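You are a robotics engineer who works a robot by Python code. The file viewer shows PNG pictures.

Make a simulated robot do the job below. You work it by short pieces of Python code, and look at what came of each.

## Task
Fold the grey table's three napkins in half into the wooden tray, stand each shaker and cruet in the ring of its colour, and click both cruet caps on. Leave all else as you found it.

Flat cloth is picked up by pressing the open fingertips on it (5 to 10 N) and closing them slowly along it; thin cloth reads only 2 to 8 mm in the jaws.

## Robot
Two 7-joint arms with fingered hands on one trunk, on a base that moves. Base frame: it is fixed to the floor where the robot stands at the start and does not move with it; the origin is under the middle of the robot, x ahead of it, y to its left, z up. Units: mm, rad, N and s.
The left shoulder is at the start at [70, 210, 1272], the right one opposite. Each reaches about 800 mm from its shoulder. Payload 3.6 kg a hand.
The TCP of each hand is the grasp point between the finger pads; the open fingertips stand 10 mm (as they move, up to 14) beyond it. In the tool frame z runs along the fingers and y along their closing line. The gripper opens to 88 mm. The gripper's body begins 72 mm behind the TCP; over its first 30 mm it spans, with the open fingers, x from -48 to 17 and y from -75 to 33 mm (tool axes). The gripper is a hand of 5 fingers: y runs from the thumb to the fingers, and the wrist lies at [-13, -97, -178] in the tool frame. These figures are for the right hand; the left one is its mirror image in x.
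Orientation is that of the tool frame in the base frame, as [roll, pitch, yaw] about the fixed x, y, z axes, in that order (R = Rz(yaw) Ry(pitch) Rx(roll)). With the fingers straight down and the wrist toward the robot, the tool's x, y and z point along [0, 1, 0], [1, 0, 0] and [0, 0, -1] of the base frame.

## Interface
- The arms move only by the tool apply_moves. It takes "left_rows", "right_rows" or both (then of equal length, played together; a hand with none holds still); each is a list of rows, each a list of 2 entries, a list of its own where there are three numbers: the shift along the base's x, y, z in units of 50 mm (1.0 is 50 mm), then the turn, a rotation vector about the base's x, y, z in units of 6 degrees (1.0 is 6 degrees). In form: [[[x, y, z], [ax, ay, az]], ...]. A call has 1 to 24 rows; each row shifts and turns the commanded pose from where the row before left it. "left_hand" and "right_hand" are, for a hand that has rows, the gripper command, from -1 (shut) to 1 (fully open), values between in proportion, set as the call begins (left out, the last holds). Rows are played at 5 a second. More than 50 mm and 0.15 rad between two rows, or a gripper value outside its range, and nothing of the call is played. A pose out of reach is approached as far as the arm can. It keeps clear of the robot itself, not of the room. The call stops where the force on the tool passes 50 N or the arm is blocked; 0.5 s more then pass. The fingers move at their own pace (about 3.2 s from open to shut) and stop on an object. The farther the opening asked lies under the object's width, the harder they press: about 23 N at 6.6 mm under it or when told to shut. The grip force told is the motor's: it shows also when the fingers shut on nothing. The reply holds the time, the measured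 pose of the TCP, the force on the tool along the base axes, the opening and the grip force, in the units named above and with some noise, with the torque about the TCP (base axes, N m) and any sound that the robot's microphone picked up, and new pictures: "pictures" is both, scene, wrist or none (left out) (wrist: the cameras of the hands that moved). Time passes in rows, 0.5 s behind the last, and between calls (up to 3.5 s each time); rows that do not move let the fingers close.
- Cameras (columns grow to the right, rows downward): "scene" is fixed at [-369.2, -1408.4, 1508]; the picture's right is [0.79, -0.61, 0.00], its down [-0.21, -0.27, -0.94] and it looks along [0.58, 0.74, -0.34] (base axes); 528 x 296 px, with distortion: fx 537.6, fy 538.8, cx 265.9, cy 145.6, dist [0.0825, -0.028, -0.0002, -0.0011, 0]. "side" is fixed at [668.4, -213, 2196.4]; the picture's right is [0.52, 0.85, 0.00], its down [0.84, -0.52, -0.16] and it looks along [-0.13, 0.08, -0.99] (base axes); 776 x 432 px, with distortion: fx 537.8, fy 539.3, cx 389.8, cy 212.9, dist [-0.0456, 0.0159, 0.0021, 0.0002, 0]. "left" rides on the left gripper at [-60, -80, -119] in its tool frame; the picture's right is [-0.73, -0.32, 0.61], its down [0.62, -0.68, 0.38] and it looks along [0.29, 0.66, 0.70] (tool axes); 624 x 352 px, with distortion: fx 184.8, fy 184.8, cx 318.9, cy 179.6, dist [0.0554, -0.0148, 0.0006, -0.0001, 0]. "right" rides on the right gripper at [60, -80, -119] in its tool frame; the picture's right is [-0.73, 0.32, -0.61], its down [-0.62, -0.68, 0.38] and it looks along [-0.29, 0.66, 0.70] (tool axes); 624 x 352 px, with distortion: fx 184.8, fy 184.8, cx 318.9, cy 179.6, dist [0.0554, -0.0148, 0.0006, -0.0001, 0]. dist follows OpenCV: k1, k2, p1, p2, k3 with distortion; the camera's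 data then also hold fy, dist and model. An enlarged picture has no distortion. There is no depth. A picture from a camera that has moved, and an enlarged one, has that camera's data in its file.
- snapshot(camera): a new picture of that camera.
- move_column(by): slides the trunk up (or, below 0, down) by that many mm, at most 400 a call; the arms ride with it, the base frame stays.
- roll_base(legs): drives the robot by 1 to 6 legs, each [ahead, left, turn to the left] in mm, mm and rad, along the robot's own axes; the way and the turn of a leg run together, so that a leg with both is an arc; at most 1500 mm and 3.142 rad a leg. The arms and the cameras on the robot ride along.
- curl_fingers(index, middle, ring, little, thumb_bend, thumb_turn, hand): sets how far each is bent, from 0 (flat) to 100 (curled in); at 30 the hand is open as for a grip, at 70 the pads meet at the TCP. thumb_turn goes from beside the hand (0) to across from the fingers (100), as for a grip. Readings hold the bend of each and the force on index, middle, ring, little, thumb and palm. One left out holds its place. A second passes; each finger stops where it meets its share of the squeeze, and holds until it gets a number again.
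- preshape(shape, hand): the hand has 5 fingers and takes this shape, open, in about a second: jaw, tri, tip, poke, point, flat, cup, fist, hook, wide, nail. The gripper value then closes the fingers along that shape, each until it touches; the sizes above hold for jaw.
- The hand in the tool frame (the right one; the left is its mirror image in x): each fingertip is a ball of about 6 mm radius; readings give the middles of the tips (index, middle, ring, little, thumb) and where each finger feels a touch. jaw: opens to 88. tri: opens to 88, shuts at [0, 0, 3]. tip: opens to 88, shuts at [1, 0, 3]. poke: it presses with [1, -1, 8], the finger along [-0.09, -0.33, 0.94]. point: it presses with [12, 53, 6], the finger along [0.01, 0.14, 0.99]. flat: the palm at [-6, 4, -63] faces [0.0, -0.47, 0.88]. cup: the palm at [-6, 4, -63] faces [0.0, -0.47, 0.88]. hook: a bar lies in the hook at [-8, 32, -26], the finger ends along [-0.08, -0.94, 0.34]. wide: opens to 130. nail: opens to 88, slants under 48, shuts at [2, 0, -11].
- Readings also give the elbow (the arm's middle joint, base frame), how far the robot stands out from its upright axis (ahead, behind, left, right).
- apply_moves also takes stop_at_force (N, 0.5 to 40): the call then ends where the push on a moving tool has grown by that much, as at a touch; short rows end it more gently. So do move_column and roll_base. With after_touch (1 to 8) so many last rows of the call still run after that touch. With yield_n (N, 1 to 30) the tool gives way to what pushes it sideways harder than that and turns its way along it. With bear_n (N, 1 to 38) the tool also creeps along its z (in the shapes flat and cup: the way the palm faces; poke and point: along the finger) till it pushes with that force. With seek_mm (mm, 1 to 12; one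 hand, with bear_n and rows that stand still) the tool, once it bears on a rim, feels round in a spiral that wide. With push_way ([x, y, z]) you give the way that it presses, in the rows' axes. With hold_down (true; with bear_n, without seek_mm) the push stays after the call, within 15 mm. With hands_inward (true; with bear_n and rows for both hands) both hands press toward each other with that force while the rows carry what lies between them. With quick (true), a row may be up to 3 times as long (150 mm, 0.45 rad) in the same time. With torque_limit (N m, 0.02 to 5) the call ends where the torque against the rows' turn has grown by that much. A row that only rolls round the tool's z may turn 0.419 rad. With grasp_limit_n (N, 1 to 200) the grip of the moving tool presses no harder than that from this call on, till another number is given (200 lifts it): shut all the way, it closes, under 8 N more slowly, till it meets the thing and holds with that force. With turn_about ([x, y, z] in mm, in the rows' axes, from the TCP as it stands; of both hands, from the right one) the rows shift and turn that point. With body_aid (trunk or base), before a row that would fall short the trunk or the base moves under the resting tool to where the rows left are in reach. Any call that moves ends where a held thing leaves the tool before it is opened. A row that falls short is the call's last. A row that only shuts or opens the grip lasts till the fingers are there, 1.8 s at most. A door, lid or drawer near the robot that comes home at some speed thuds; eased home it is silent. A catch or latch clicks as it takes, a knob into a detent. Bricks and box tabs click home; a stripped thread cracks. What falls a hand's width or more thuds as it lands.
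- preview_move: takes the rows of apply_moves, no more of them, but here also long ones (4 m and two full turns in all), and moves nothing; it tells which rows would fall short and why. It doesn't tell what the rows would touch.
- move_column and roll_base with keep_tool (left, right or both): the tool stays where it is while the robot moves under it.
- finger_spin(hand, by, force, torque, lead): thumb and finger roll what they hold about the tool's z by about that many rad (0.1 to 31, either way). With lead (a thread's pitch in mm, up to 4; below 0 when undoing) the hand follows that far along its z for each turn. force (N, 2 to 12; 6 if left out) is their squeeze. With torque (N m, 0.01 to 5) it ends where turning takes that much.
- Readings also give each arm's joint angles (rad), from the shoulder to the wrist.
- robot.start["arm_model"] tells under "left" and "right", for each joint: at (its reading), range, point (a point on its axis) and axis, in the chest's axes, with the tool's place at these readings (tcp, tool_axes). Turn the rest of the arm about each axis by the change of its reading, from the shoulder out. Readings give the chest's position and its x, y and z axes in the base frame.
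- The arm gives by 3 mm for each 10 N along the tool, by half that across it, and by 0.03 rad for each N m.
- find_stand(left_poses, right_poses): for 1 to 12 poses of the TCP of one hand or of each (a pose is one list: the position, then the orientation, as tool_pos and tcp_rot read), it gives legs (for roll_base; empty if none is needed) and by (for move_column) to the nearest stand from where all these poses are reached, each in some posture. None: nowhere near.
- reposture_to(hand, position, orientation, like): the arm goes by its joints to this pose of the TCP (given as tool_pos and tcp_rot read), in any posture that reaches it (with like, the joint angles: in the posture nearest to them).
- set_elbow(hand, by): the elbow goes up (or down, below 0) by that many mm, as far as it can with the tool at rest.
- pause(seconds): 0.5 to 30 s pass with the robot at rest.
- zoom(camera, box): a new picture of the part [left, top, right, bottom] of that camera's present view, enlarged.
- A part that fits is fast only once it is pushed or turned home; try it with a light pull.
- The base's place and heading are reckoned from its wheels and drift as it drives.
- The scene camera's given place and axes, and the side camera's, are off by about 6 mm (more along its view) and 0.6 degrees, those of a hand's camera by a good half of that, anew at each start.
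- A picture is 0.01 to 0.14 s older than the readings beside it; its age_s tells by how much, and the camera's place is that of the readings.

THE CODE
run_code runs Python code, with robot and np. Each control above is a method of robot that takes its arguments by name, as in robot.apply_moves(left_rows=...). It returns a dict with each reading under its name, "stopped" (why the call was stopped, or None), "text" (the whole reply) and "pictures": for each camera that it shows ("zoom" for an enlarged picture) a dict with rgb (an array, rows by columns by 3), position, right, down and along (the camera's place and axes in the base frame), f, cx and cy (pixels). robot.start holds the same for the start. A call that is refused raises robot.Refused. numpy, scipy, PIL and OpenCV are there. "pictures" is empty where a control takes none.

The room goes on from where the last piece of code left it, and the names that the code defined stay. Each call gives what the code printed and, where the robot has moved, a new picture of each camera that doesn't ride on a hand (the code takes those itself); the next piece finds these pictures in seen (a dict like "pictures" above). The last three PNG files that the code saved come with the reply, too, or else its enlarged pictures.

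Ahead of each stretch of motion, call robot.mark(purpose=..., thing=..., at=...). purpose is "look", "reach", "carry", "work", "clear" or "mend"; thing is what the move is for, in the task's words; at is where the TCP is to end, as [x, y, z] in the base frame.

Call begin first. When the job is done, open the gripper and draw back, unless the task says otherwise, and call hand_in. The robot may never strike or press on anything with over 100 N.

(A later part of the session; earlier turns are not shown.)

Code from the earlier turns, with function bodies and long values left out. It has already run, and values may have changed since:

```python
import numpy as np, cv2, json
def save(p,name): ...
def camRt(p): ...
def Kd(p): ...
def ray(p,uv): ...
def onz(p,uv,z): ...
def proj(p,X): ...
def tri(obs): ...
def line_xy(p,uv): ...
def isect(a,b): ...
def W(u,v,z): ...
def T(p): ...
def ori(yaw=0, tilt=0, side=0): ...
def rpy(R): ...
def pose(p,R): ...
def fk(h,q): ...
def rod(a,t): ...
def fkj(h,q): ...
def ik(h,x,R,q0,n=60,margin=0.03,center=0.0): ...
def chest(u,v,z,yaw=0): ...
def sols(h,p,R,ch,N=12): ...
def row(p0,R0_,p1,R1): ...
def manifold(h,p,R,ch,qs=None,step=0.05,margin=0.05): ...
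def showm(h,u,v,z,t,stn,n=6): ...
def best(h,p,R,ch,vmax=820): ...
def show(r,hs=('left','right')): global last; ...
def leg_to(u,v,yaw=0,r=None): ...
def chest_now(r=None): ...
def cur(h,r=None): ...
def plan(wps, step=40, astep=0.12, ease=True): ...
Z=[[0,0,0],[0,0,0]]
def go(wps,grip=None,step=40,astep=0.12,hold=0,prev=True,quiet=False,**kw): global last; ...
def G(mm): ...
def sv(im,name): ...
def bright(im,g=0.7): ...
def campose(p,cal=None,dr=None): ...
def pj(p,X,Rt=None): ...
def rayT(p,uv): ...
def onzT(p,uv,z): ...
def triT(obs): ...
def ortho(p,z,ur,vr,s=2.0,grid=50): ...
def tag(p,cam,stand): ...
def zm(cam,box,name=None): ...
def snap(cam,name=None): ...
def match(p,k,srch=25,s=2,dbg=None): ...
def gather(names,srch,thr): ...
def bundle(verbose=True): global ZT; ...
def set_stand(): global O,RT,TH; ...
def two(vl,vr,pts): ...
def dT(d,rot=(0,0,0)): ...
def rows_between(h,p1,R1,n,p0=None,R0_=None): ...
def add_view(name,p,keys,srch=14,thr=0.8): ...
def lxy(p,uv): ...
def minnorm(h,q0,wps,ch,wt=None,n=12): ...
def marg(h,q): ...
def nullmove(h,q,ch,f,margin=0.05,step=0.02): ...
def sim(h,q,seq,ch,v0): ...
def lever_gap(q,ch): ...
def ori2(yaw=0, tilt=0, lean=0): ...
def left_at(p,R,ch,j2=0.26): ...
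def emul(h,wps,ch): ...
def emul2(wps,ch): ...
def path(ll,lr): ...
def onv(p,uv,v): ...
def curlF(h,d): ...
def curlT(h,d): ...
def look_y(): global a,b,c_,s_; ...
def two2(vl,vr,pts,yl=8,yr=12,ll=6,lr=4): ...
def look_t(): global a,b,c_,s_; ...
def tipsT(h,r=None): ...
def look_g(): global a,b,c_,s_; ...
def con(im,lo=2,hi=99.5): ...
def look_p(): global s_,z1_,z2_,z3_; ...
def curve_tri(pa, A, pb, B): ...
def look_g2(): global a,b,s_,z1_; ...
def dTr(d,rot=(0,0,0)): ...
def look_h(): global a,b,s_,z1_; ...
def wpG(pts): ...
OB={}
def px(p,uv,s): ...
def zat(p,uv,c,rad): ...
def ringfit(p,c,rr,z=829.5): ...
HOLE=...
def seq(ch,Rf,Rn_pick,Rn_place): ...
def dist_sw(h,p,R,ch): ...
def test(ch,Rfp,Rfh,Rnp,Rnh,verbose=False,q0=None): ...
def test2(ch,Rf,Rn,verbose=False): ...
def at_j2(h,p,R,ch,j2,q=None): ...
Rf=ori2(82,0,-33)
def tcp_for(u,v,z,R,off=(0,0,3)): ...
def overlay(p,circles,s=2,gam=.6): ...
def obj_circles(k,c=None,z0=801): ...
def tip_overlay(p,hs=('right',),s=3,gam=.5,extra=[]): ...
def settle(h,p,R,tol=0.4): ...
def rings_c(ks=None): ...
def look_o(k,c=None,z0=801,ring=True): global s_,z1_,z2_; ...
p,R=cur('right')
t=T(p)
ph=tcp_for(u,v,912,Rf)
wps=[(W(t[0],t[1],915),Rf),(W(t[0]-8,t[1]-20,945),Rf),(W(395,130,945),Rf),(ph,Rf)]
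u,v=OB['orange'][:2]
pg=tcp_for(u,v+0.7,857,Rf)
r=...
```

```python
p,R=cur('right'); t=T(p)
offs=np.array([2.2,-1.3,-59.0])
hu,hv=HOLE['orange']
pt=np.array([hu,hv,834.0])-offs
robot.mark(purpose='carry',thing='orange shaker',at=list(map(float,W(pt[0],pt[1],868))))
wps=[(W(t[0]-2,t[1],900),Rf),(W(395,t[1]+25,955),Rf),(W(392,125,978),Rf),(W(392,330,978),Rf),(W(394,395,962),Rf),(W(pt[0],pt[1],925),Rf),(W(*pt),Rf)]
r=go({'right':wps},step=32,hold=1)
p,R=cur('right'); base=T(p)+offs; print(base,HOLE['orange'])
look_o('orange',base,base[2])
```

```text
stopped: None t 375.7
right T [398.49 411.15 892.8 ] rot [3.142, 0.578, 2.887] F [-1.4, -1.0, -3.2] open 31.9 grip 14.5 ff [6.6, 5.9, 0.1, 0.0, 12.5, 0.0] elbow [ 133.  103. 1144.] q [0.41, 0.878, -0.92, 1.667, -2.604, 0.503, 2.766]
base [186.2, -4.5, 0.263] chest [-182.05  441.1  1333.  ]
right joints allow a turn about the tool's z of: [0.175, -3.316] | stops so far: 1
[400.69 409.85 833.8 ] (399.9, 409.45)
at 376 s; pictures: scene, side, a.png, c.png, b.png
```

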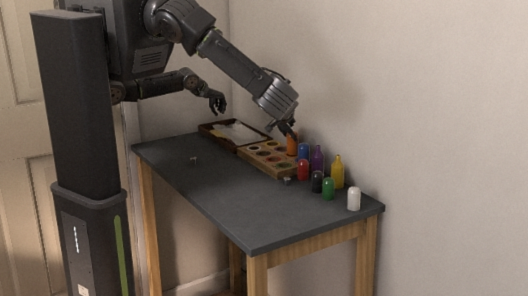

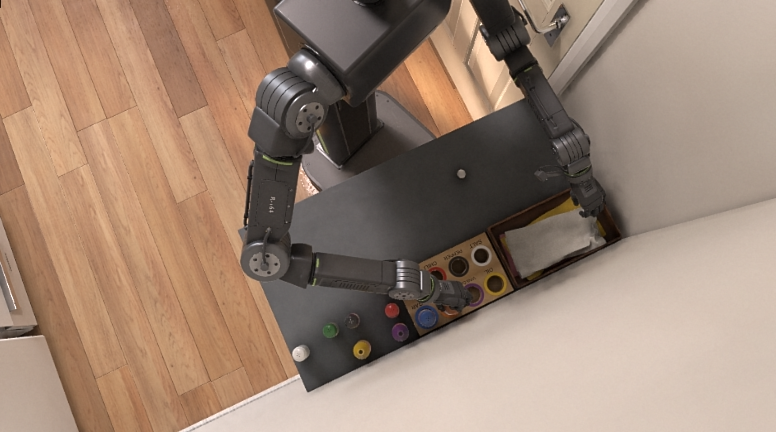

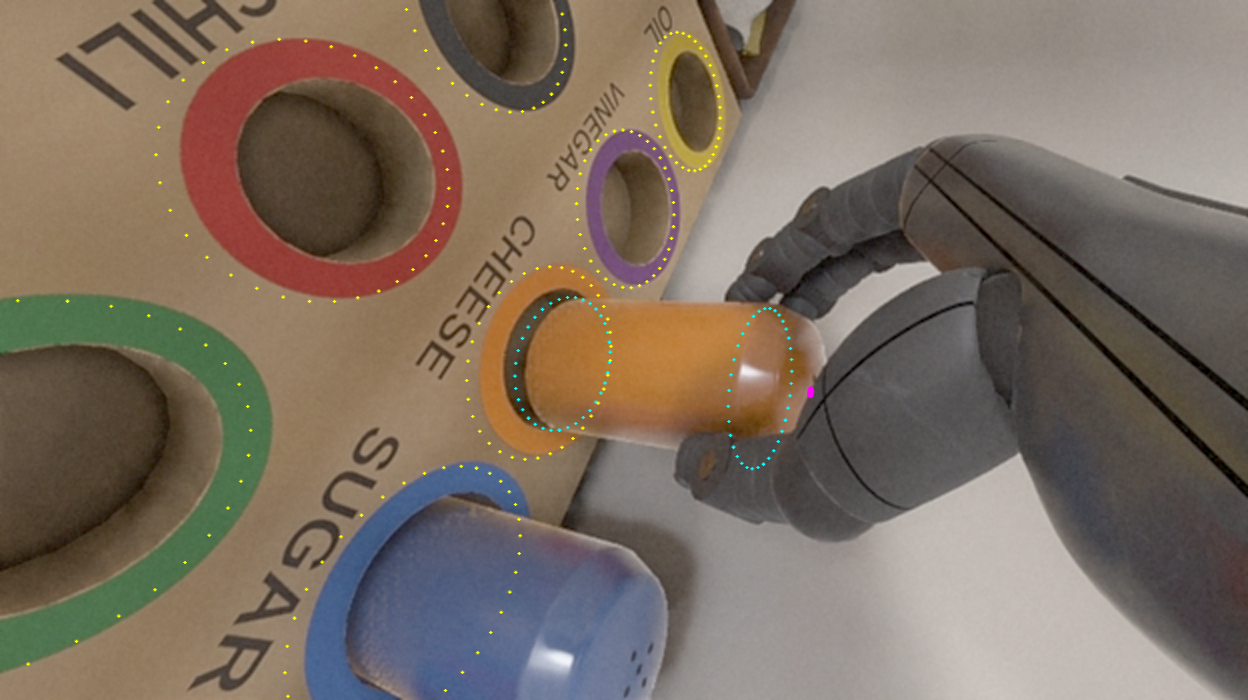

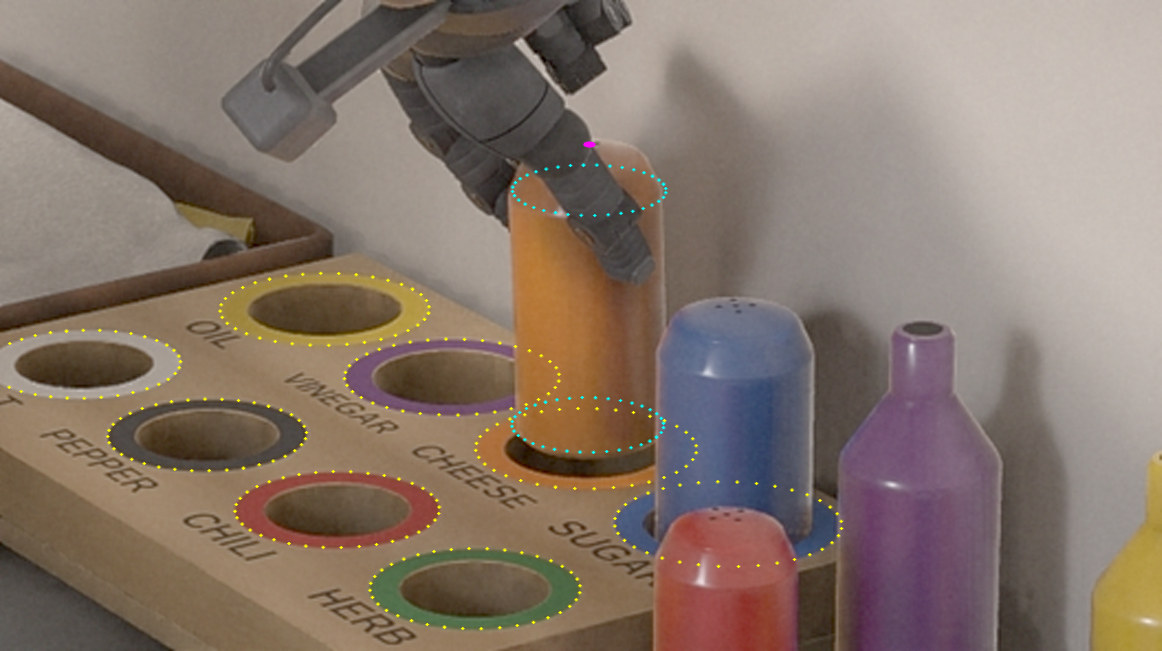

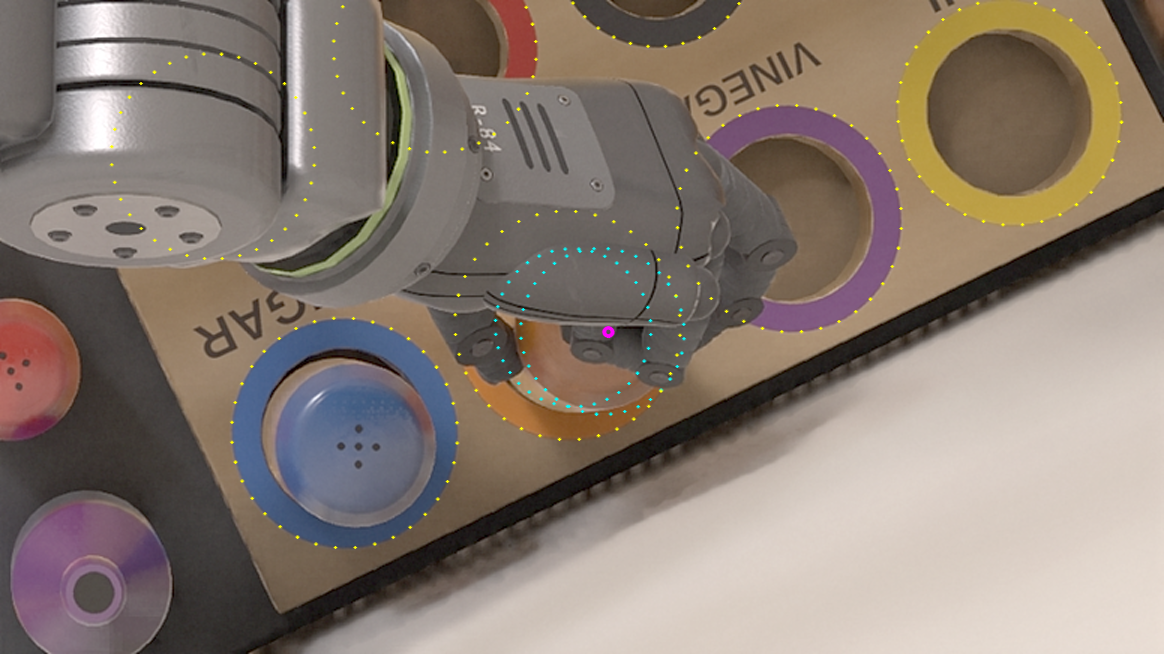

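```python
rows=[dT([-1.0,-0.4,-2])]+[dT([0,0,-4])]*5+[dT([0,0,-1.5])]*4
r=robot.apply_moves(right_rows=rows,stop_at_force=4); show(r,['right']); print(r['right_wrist_torque'])
p,R=cur('right'); base=T(p)+offs; print(base)
```

```text
stopped: stopped in row 10 (right hand): the force on the tool changed by as much as was asked; the commanded pose now lies on the row's line, as far along as the tool got t 378.5
right T [397.17 410.39 867.9 ] rot [3.14, 0.578, 2.886] F [-1.2, -1.3, -0.5] open 31.9 grip 13.6 ff [6.9, 6.0, 0.1, 0.0, 12.4, 0.0] elbow [ 107.  119. 1111.] q [0.269, 0.759, -0.721, 1.59, -2.536, 0.51, 2.522]
base [186.2, -4.5, 0.263] chest [-182.37  441.27 1332.3 ]
right joints allow a turn about the tool's z of: [0.698, -3.491] | stops so far: 1 | stopped in row 10 (right hand): the force on the tool changed by as much as was asked; the commanded pose now lies on the row's line, as far along as the tool got
[0.26, -0.28, 0.02]
[399.37 409.09 808.9 ]
at 379 s; pictures: scene, side
```

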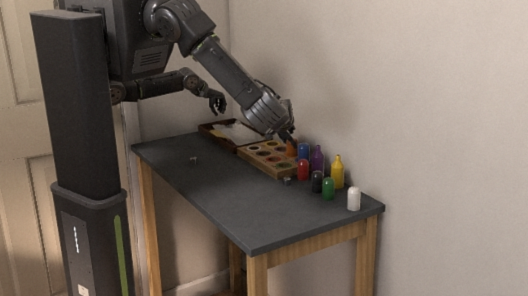

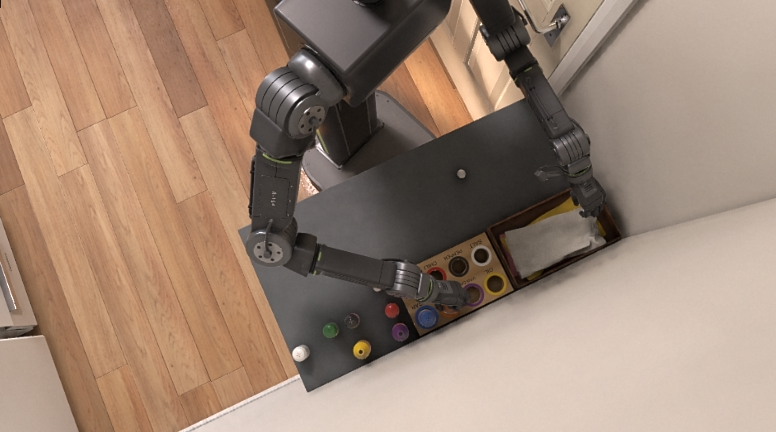

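```python
Rc=ori2(95,0,-38)
p,R=cur('right'); t=T(p)
u,v=OB['purple'][:2]
def pv(wps,step=60,astep=0.3):
    rows=plan(wps,step,astep)
    n=len(next(iter(rows.values())))
    r=robot.preview_move(**{h+'_rows':rows[h] for h in rows}); print(n,r['text'][:600]); return r
ph=tcp_for(u,v,932,Rc); pg=tcp_for(u,v,859,Rc)
w=[(W(t[0],t[1],915),Rf),(W(385,360,945),Rf),(ph,Rc),(pg,Rc),(W(398,v,965),Rc),(W(398,473,965),Rc),(W(398,473,870),Rc)]
r=pv({'right':w}); print(r.keys())
u2,v2=OB['yellow'][:2]
w2=w+[(W(398,473,945),Rc),(W(398,v2,945),Rc),(W(402,v2,861),Rc),(W(398,v2,985),Rc),(W(398,537,985),Rc),(W(398,537,870),Rc)]
r=pv({'right':w2},step=200,astep=0.5)
```

```text
13 every row is in reach
right fingertips at the last pose, as now bent (base frame): [[768.0, -15.0, 863.0], [779.0, -15.0, 871.0], [753.0, -40.0, 926.0], [758.0, -41.0, 936.0], [771.0, -61.0, 868.0]]
dict_keys(['stopped', 'text', 'every row is in reach', 'right fingertips at the last pose, as now bent (base frame)', 'pictures'])
10 every row is in reach
right fingertips at the last pose, as now bent (base frame): [[775.0, 49.0, 863.0], [786.0, 49.0, 872.0], [760.0, 23.0, 926.0], [765.0, 22.0, 936.0], [778.0, 3.0, 868.0]]
at 379 s; pictures: scene, side
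```

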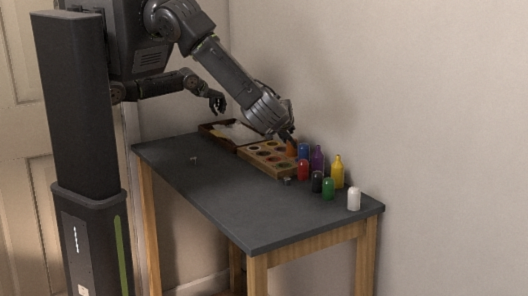

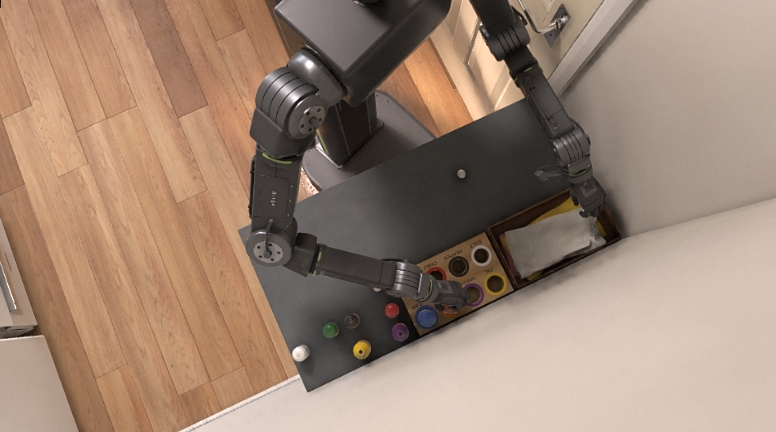

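```python
p,R=cur('right'); t=T(p)
robot.mark(purpose='clear',thing='orange shaker',at=list(map(float,W(t[0],t[1],915))))
r=robot.apply_moves(right_rows=[Z]*2,right_hand=G(48)); show(r,['right'])
u,v=OB['purple'][:2]
ph=tcp_for(u,v,932,Rc)
robot.mark(purpose='reach',thing='purple cruet',at=list(map(float,ph)))
r=go({'right':[(W(t[0],t[1],912),Rf),(W(395,380,936),ori2(86,0,-35)),(ph,Rc)]},step=30)
if r is not None and not r['stopped']:
    r=robot.preshape(shape='jaw',hand='right'); show(r,['right']); print(tipsT('right'))
look_o('purple')
```

```text
stopped: None t 380.1
right T [397.26 410.5  867.8 ] rot [3.142, 0.578, 2.887] F [-1.3, -1.6, -1.4] open 48.2 grip 0.2 ff [0.0, 0.0, 0.0, 0.0, 0.1, 0.0] elbow [ 107.  119. 1111.] q [0.269, 0.757, -0.721, 1.588, -2.538, 0.511, 2.522]
base [186.2, -4.5, 0.263] chest [-182.36  441.17 1332.3 ]
right joints allow a turn about the tool's z of: [0.698, -3.491] | stops so far: 1
stopped: None t 382.4
right T [403.03 270.83 934.6 ] rot [3.139, 0.662, 3.112] F [-1.3, -1.6, -2.0] open 48.2 grip 0.0 ff [0.0, 0.1, 0.1, 0.0, 0.1, 0.0] elbow [ 103.   20. 1231.] q [0.204, 1.274, -0.764, 1.67, -1.189, 0.283, 1.314]
base [186.2, -4.5, 0.263] chest [-182.28  440.47 1333.  ]
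right joints allow a turn about the tool's z of: [3.316, -3.142] | stops so far: 1
stopped: None t 383.3
right T [402.82 270.91 934.6 ] rot [3.139, 0.661, 3.111] F [-1.4, -1.5, -2.1] open 82.5 grip 0.0 ff [0.1, 0.1, 0.0, 0.1, 0.0, 0.0] elbow [ 103.   20. 1231.] q [0.206, 1.274, -0.766, 1.67, -1.19, 0.283, 1.318]
base [186.2, -4.5, 0.263] chest [-182.37  440.36 1333.  ]
stops so far: 1
[[396.31 319.04 929.86]
 [406.71 321.33 937.95]
 [418.41 314.2  946.38]
 [419.68 313.47 966.83]
 [407.77 221.96 932.63]]
at 383 s; pictures: scene, side, a.png, c.png, b.png
```

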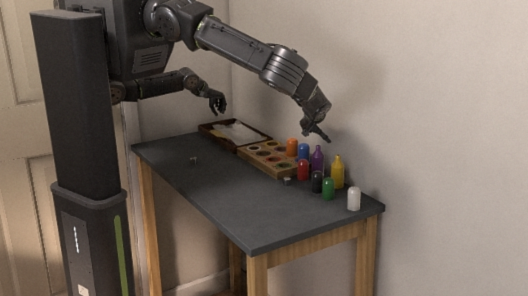

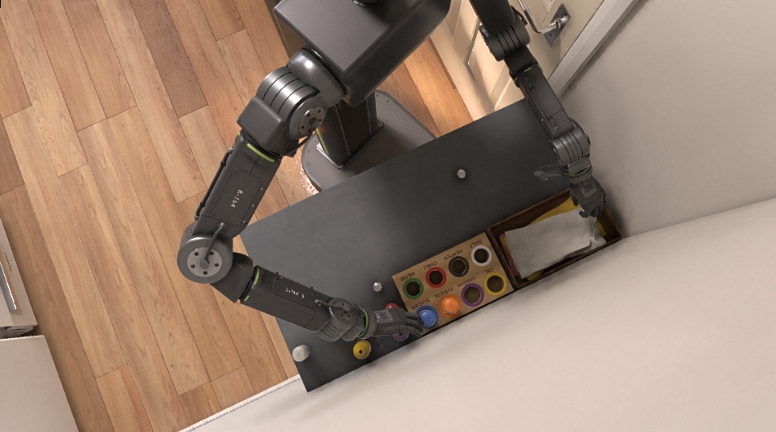

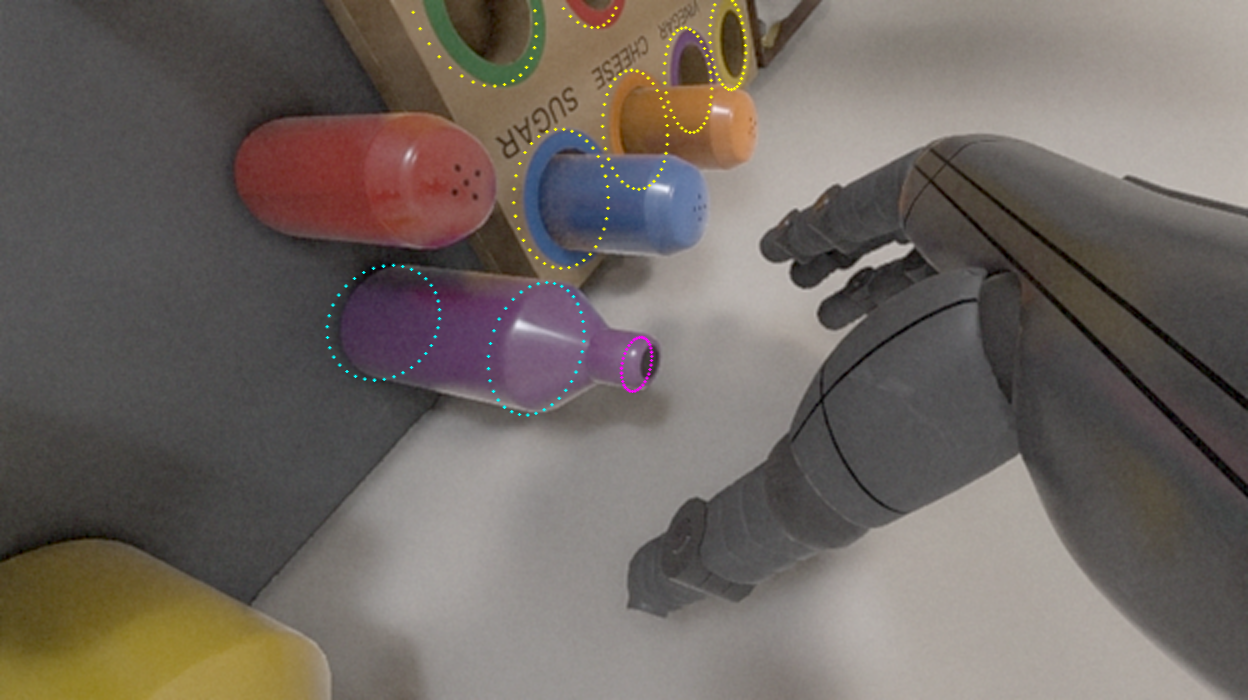

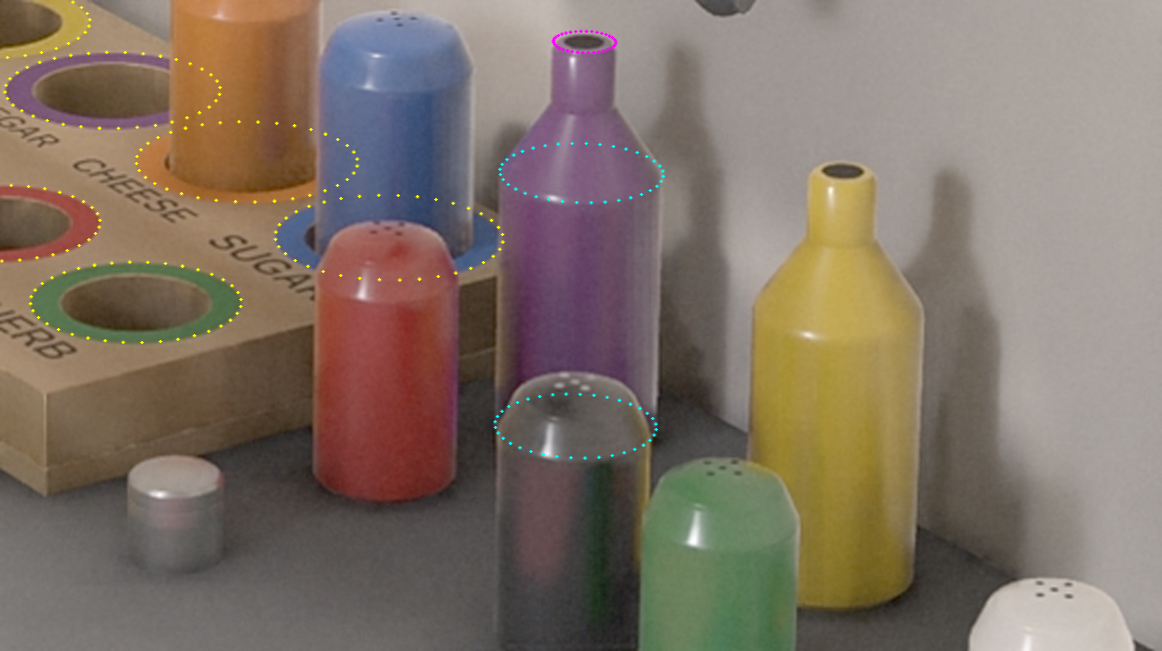

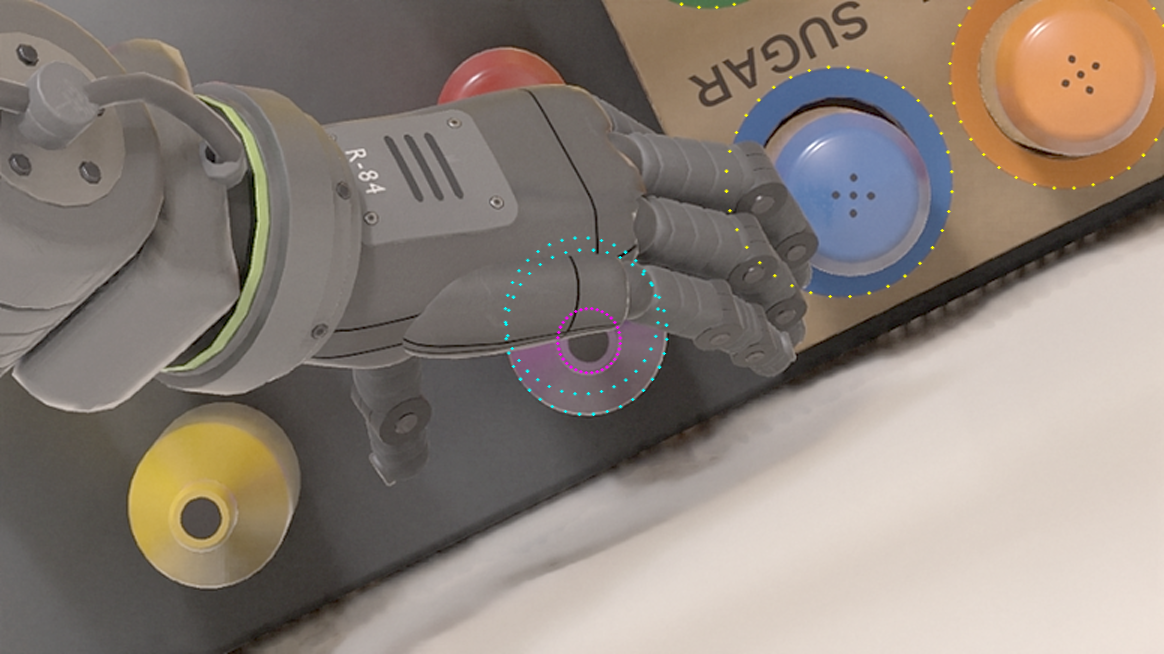

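```python
u,v=OB['purple'][:2]
pg=tcp_for(u-0.3,v+0.9,859,Rc)
robot.mark(purpose='reach',thing='purple cruet',at=list(map(float,pg)))
r=go({'right':[(pg,Rc)]},grip=G(51),step=8,stop_at_force=4)
print(tipsT('right'))
if not r['stopped'] and max(r['right_finger forces'])<1:
    r=robot.apply_moves(right_rows=[Z]*3,right_hand=G(28)); show(r,['right']); print(tipsT('right')); print(r['right_wrist_torque'])
look_o('purple')
```

```text
stopped: None t 386.7
right T [403.25 271.56 861.3 ] rot [3.137, 0.661, 3.109] F [-1.5, -2.1, -1.4] open 50.4 grip 0.1 ff [0.0, 0.1, 0.0, 0.0, 0.0, 0.0] elbow [  93.   50. 1168.] q [0.131, 1.045, -0.672, 1.429, -1.093, 0.349, 1.014]
base [186.2, -4.5, 0.263] chest [-182.39  440.56 1333.  ]
right joints allow a turn about the tool's z of: [1.92, -3.491] | stops so far: 1
[[397.95 302.24 855.69]
 [409.75 304.43 864.6 ]
 [417.81 304.99 875.56]
 [422.4  303.73 889.68]
 [407.39 240.11 859.51]]
stopped: None t 388.4
right T [402.77 271.31 861.2 ] rot [3.139, 0.661, 3.111] F [-1.1, -2.2, -1.7] open 32.1 grip 15.6 ff [9.6, 5.1, 0.0, 0.0, 14.8, 0.0] elbow [  93.   49. 1168.] q [0.129, 1.045, -0.672, 1.431, -1.091, 0.347, 1.012]
base [186.2, -4.5, 0.263] chest [-182.48  440.45 1333.  ]
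right joints allow a turn about the tool's z of: [1.92, -3.491] | stops so far: 1
[[398.37 296.13 855.33]
 [410.75 296.79 863.83]
 [418.75 291.34 875.35]
 [422.91 294.08 890.41]
 [405.83 249.8  859.8 ]]
[0.31, -0.29, 0.05]
at 388 s; pictures: scene, side, a.png, c.png, b.png
```

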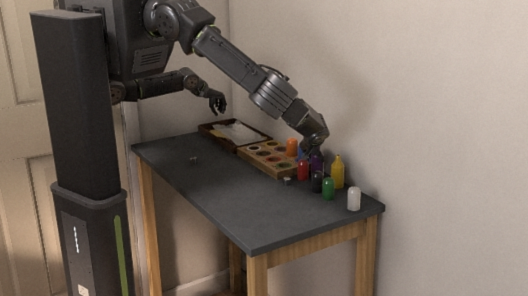

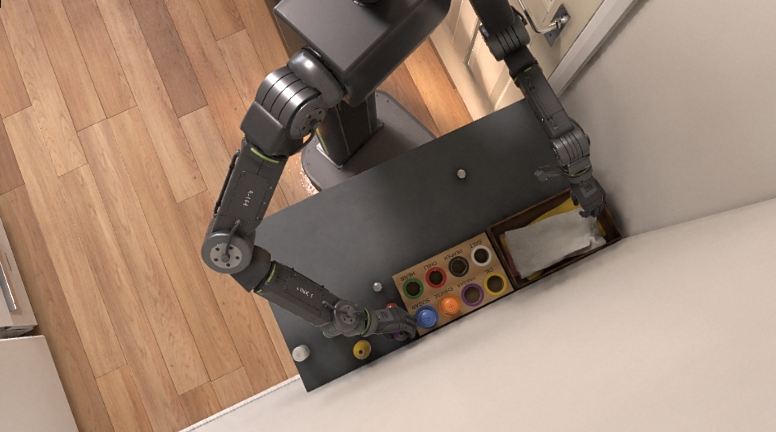

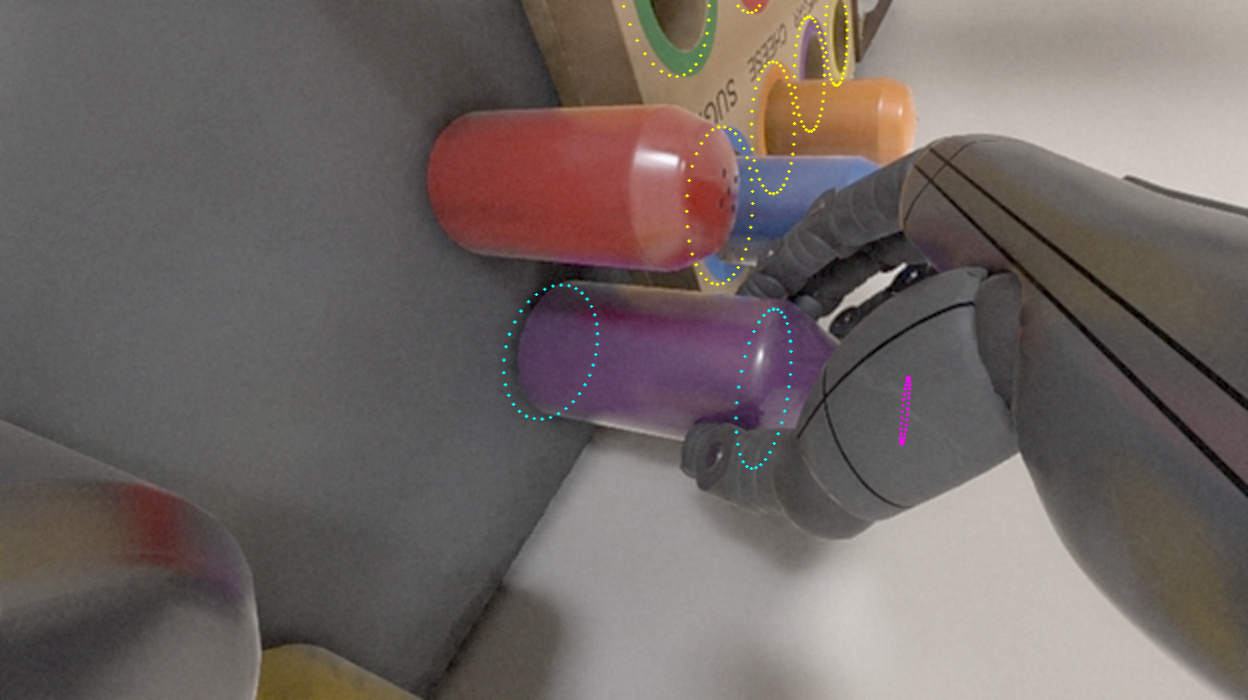

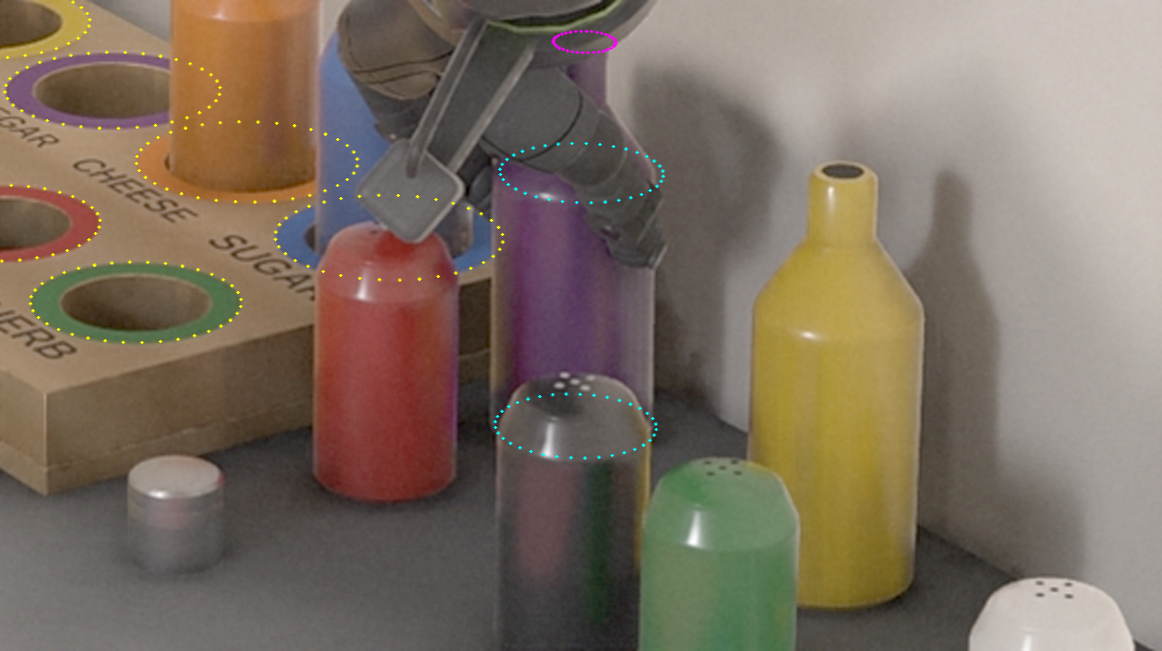

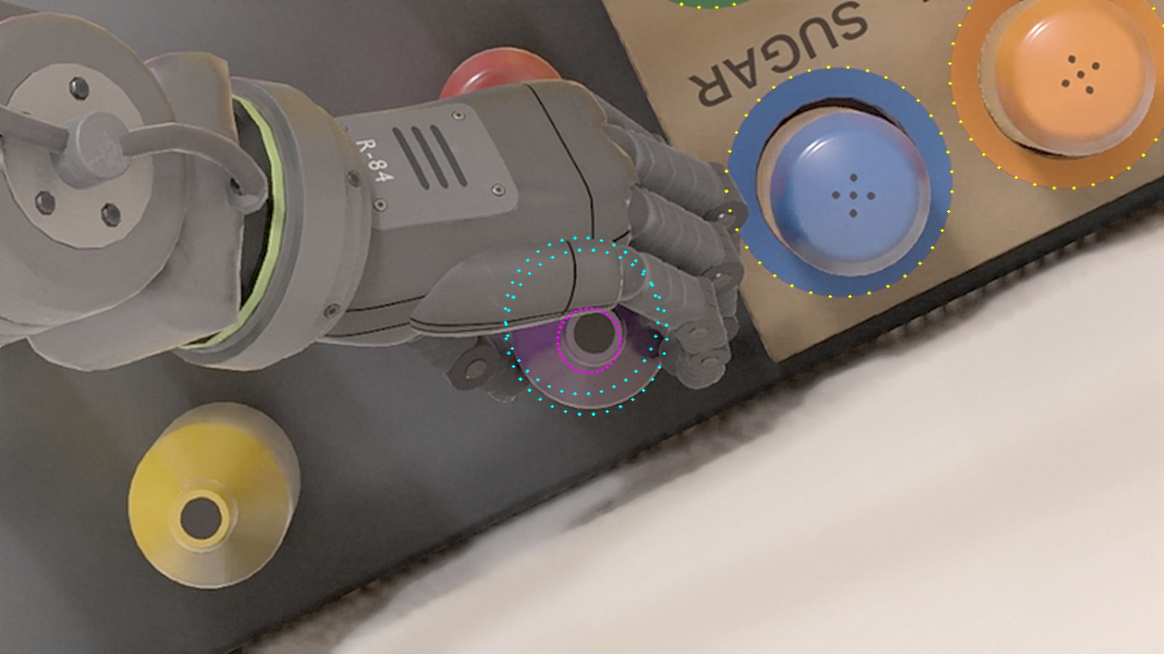

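```python
p,R=cur('right'); t=T(p)
offs=np.array([1.1,1.0,-60.2])
hu,hv=HOLE['purple']
pt=np.array([hu,hv,834.0])-offs
robot.mark(purpose='carry',thing='purple cruet',at=list(map(float,W(pt[0],pt[1],869))))
wps=[(W(t[0]-1,t[1],925),Rc),(W(398,t[1]+15,958),Rc),(W(396,315,968),Rc),(W(396,445,968),Rc),(W(397,467,955),Rc),(W(pt[0],pt[1],925),Rc),(W(*pt),Rc)]
r=go({'right':wps},step=28,hold=1)
p,R=cur('right'); base=T(p)+offs; print(base,HOLE['purple'])
look_o('purple',base,base[2])
```

```text
stopped: None t 392.0
right T [397.99 472.6  893.6 ] rot [-3.139, 0.667, 3.115] F [-1.3, -1.8, -3.3] open 32.6 grip 16.4 ff [9.1, 4.1, 0.1, 0.0, 13.3, 0.1] elbow [ 141.  138. 1125.] q [0.459, 0.749, -0.929, 1.581, -2.419, 0.464, 2.356]
base [186.2, -4.5, 0.263] chest [-182.07  441.3  1332.6 ]
right joints allow a turn about the tool's z of: [1.047, -3.316] | stops so far: 1
[399.09 473.6  833.4 ] (399.45, 473.45)
at 392 s; pictures: scene, side, a.png, c.png, b.png
```

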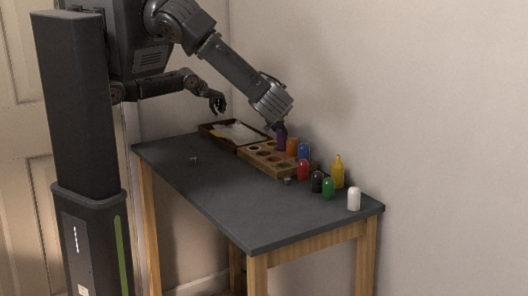

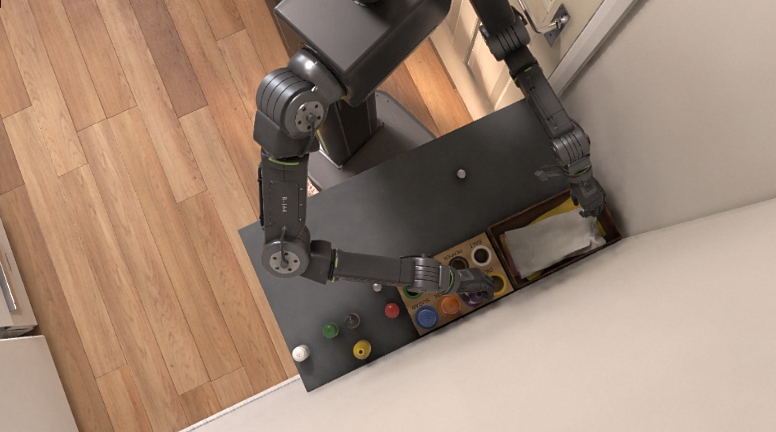

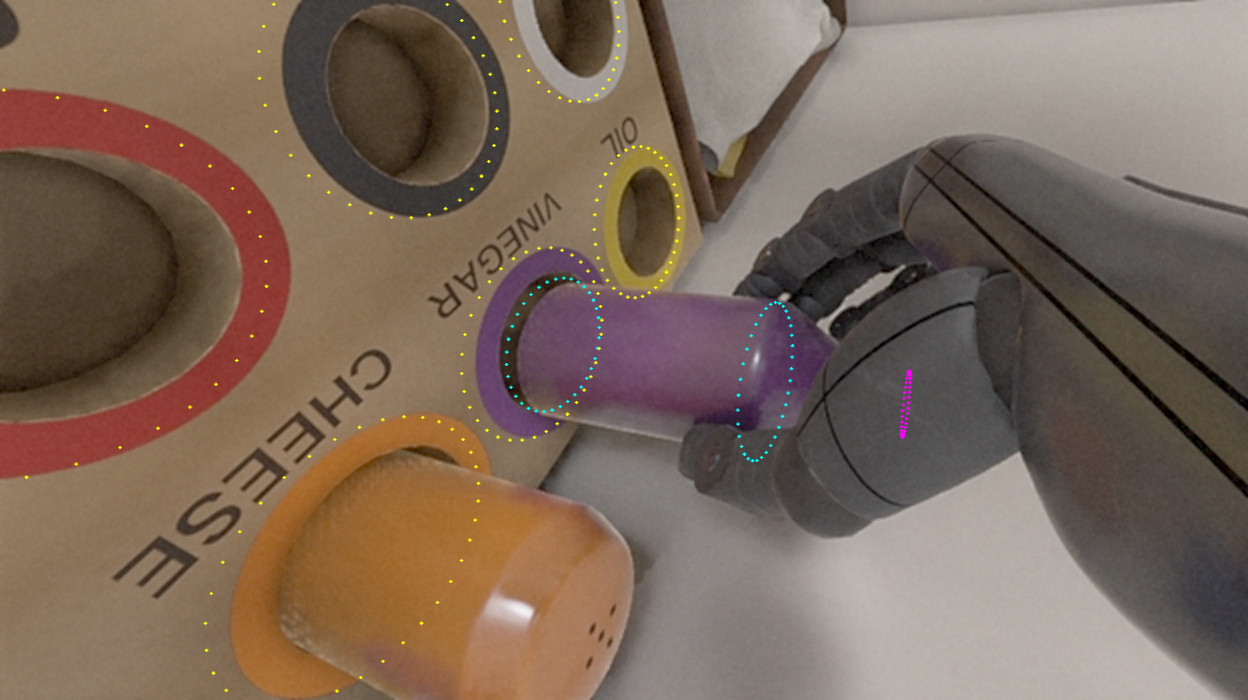

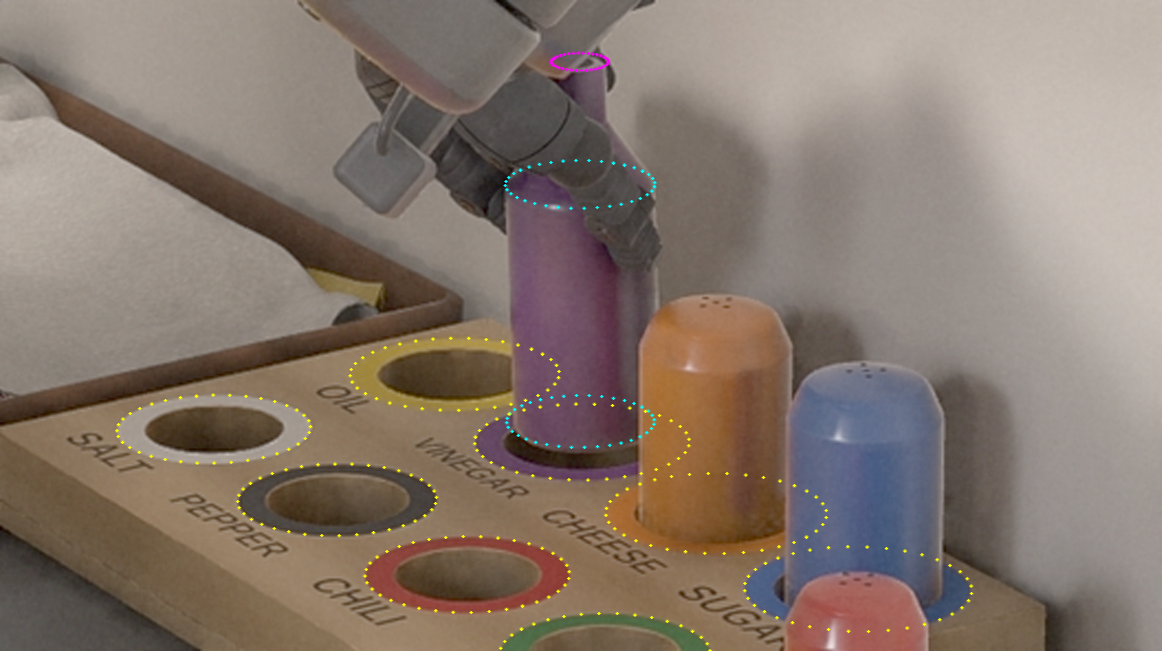

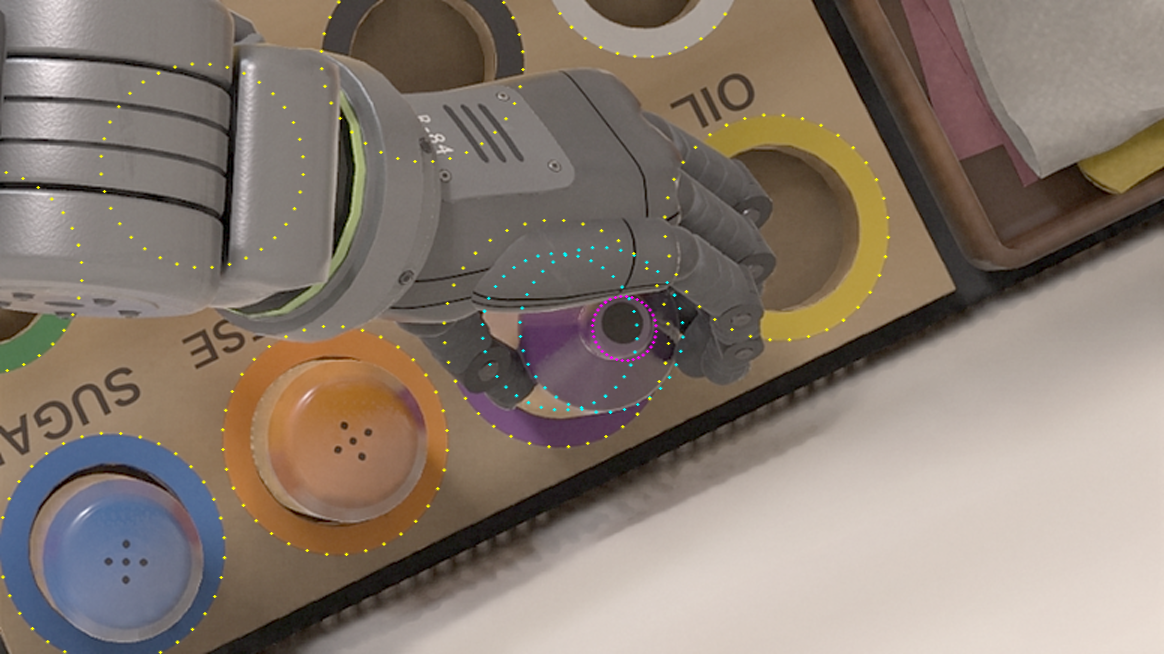

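```python
rows=[dT([0.2,0.2,-1.5],(0,1.1,0))]+[dT([0,0,-4])]*5+[dT([0,0,-1.5])]*5
r=robot.apply_moves(right_rows=rows,stop_at_force=4); show(r,['right']); print(r['right_wrist_torque'])
p,R=cur('right'); base=T(p)+offs; print(base)
```

```text
stopped: stopped in row 11 (right hand): the force on the tool changed by as much as was asked; the commanded pose now lies on the row's line, as far along as the tool got t 394.8
right T [398.46 472.96 869.2 ] rot [3.142, 0.646, 3.114] F [-1.6, -2.0, -0.4] open 32.6 grip 16.7 ff [9.2, 4.4, 0.0, 0.1, 13.8, 0.1] elbow [ 142.  148. 1119.] q [0.466, 0.714, -0.958, 1.487, -2.358, 0.412, 2.29]
base [186.2, -4.5, 0.263] chest [-182.28  441.38 1332.6 ]
right joints allow a turn about the tool's z of: [1.047, -3.491] | stops so far: 1 | stopped in row 11 (right hand): the force on the tool changed by as much as was asked; the commanded pose now lies on the row's line, as far along as the tool got
[0.3, -0.31, 0.01]
[399.56 473.96 809.  ]
at 395 s; pictures: scene, side
```

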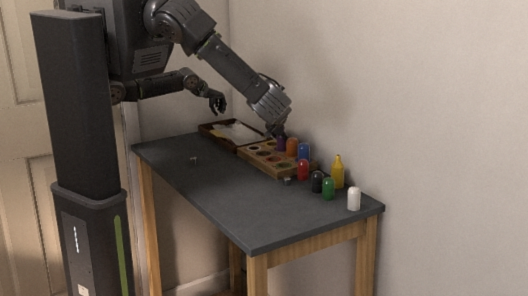

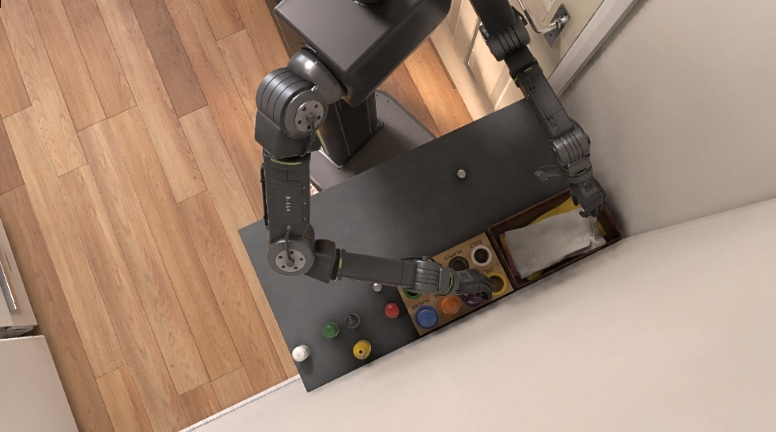

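```python
p,R=cur('right'); t=T(p)
robot.mark(purpose='clear',thing='purple cruet',at=list(map(float,W(t[0],t[1],930))))
r=robot.apply_moves(right_rows=[Z]*2,right_hand=G(50)); show(r,['right'])
u,v=OB['yellow'][:2]
ph=W(u-1.3,v-0.6,915)
robot.mark(purpose='reach',thing='yellow cruet',at=list(map(float,W(u-1.3,v-0.6,861.3))))
r=go({'right':[(W(t[0],t[1],925),R),(W(396,450,942),Rc),(W(398,195,942),Rc),(W(u-1.3,v-0.6,930),Rc),(ph,Rc)]},step=34,hold=1)
look_o('yellow')
```

```text
stopped: None t 396.1
right T [398.47 472.86 868.9 ] rot [-3.139, 0.646, 3.115] F [-1.8, -1.8, -1.7] open 49.9 grip 0.0 ff [0.0, 0.0, 0.1, 0.0, 0.0, 0.0] elbow [ 142.  148. 1119.] q [0.466, 0.714, -0.958, 1.487, -2.36, 0.412, 2.29]
base [186.2, -4.5, 0.263] chest [-182.28  441.38 1332.6 ]
right joints allow a turn about the tool's z of: [1.047, -3.491] | stops so far: 1
stopped: None t 399.3
right T [401.92 167.82 915.2 ] rot [3.139, 0.665, 3.112] F [-1.8, -1.7, -1.7] open 49.9 grip 0.2 ff [0.0, 0.0, 0.0, 0.0, 0.0, 0.0] elbow [  76.    6. 1233.] q [-0.136, 1.29, -0.442, 1.435, -0.592, 0.494, 0.63]
base [186.2, -4.5, 0.263] chest [-182.45  440.25 1333.1 ]
right joints allow a turn about the tool's z of: [2.443, -3.142] | stops so far: 1
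at 399 s; pictures: scene, side, a.png, c.png, b.png
```

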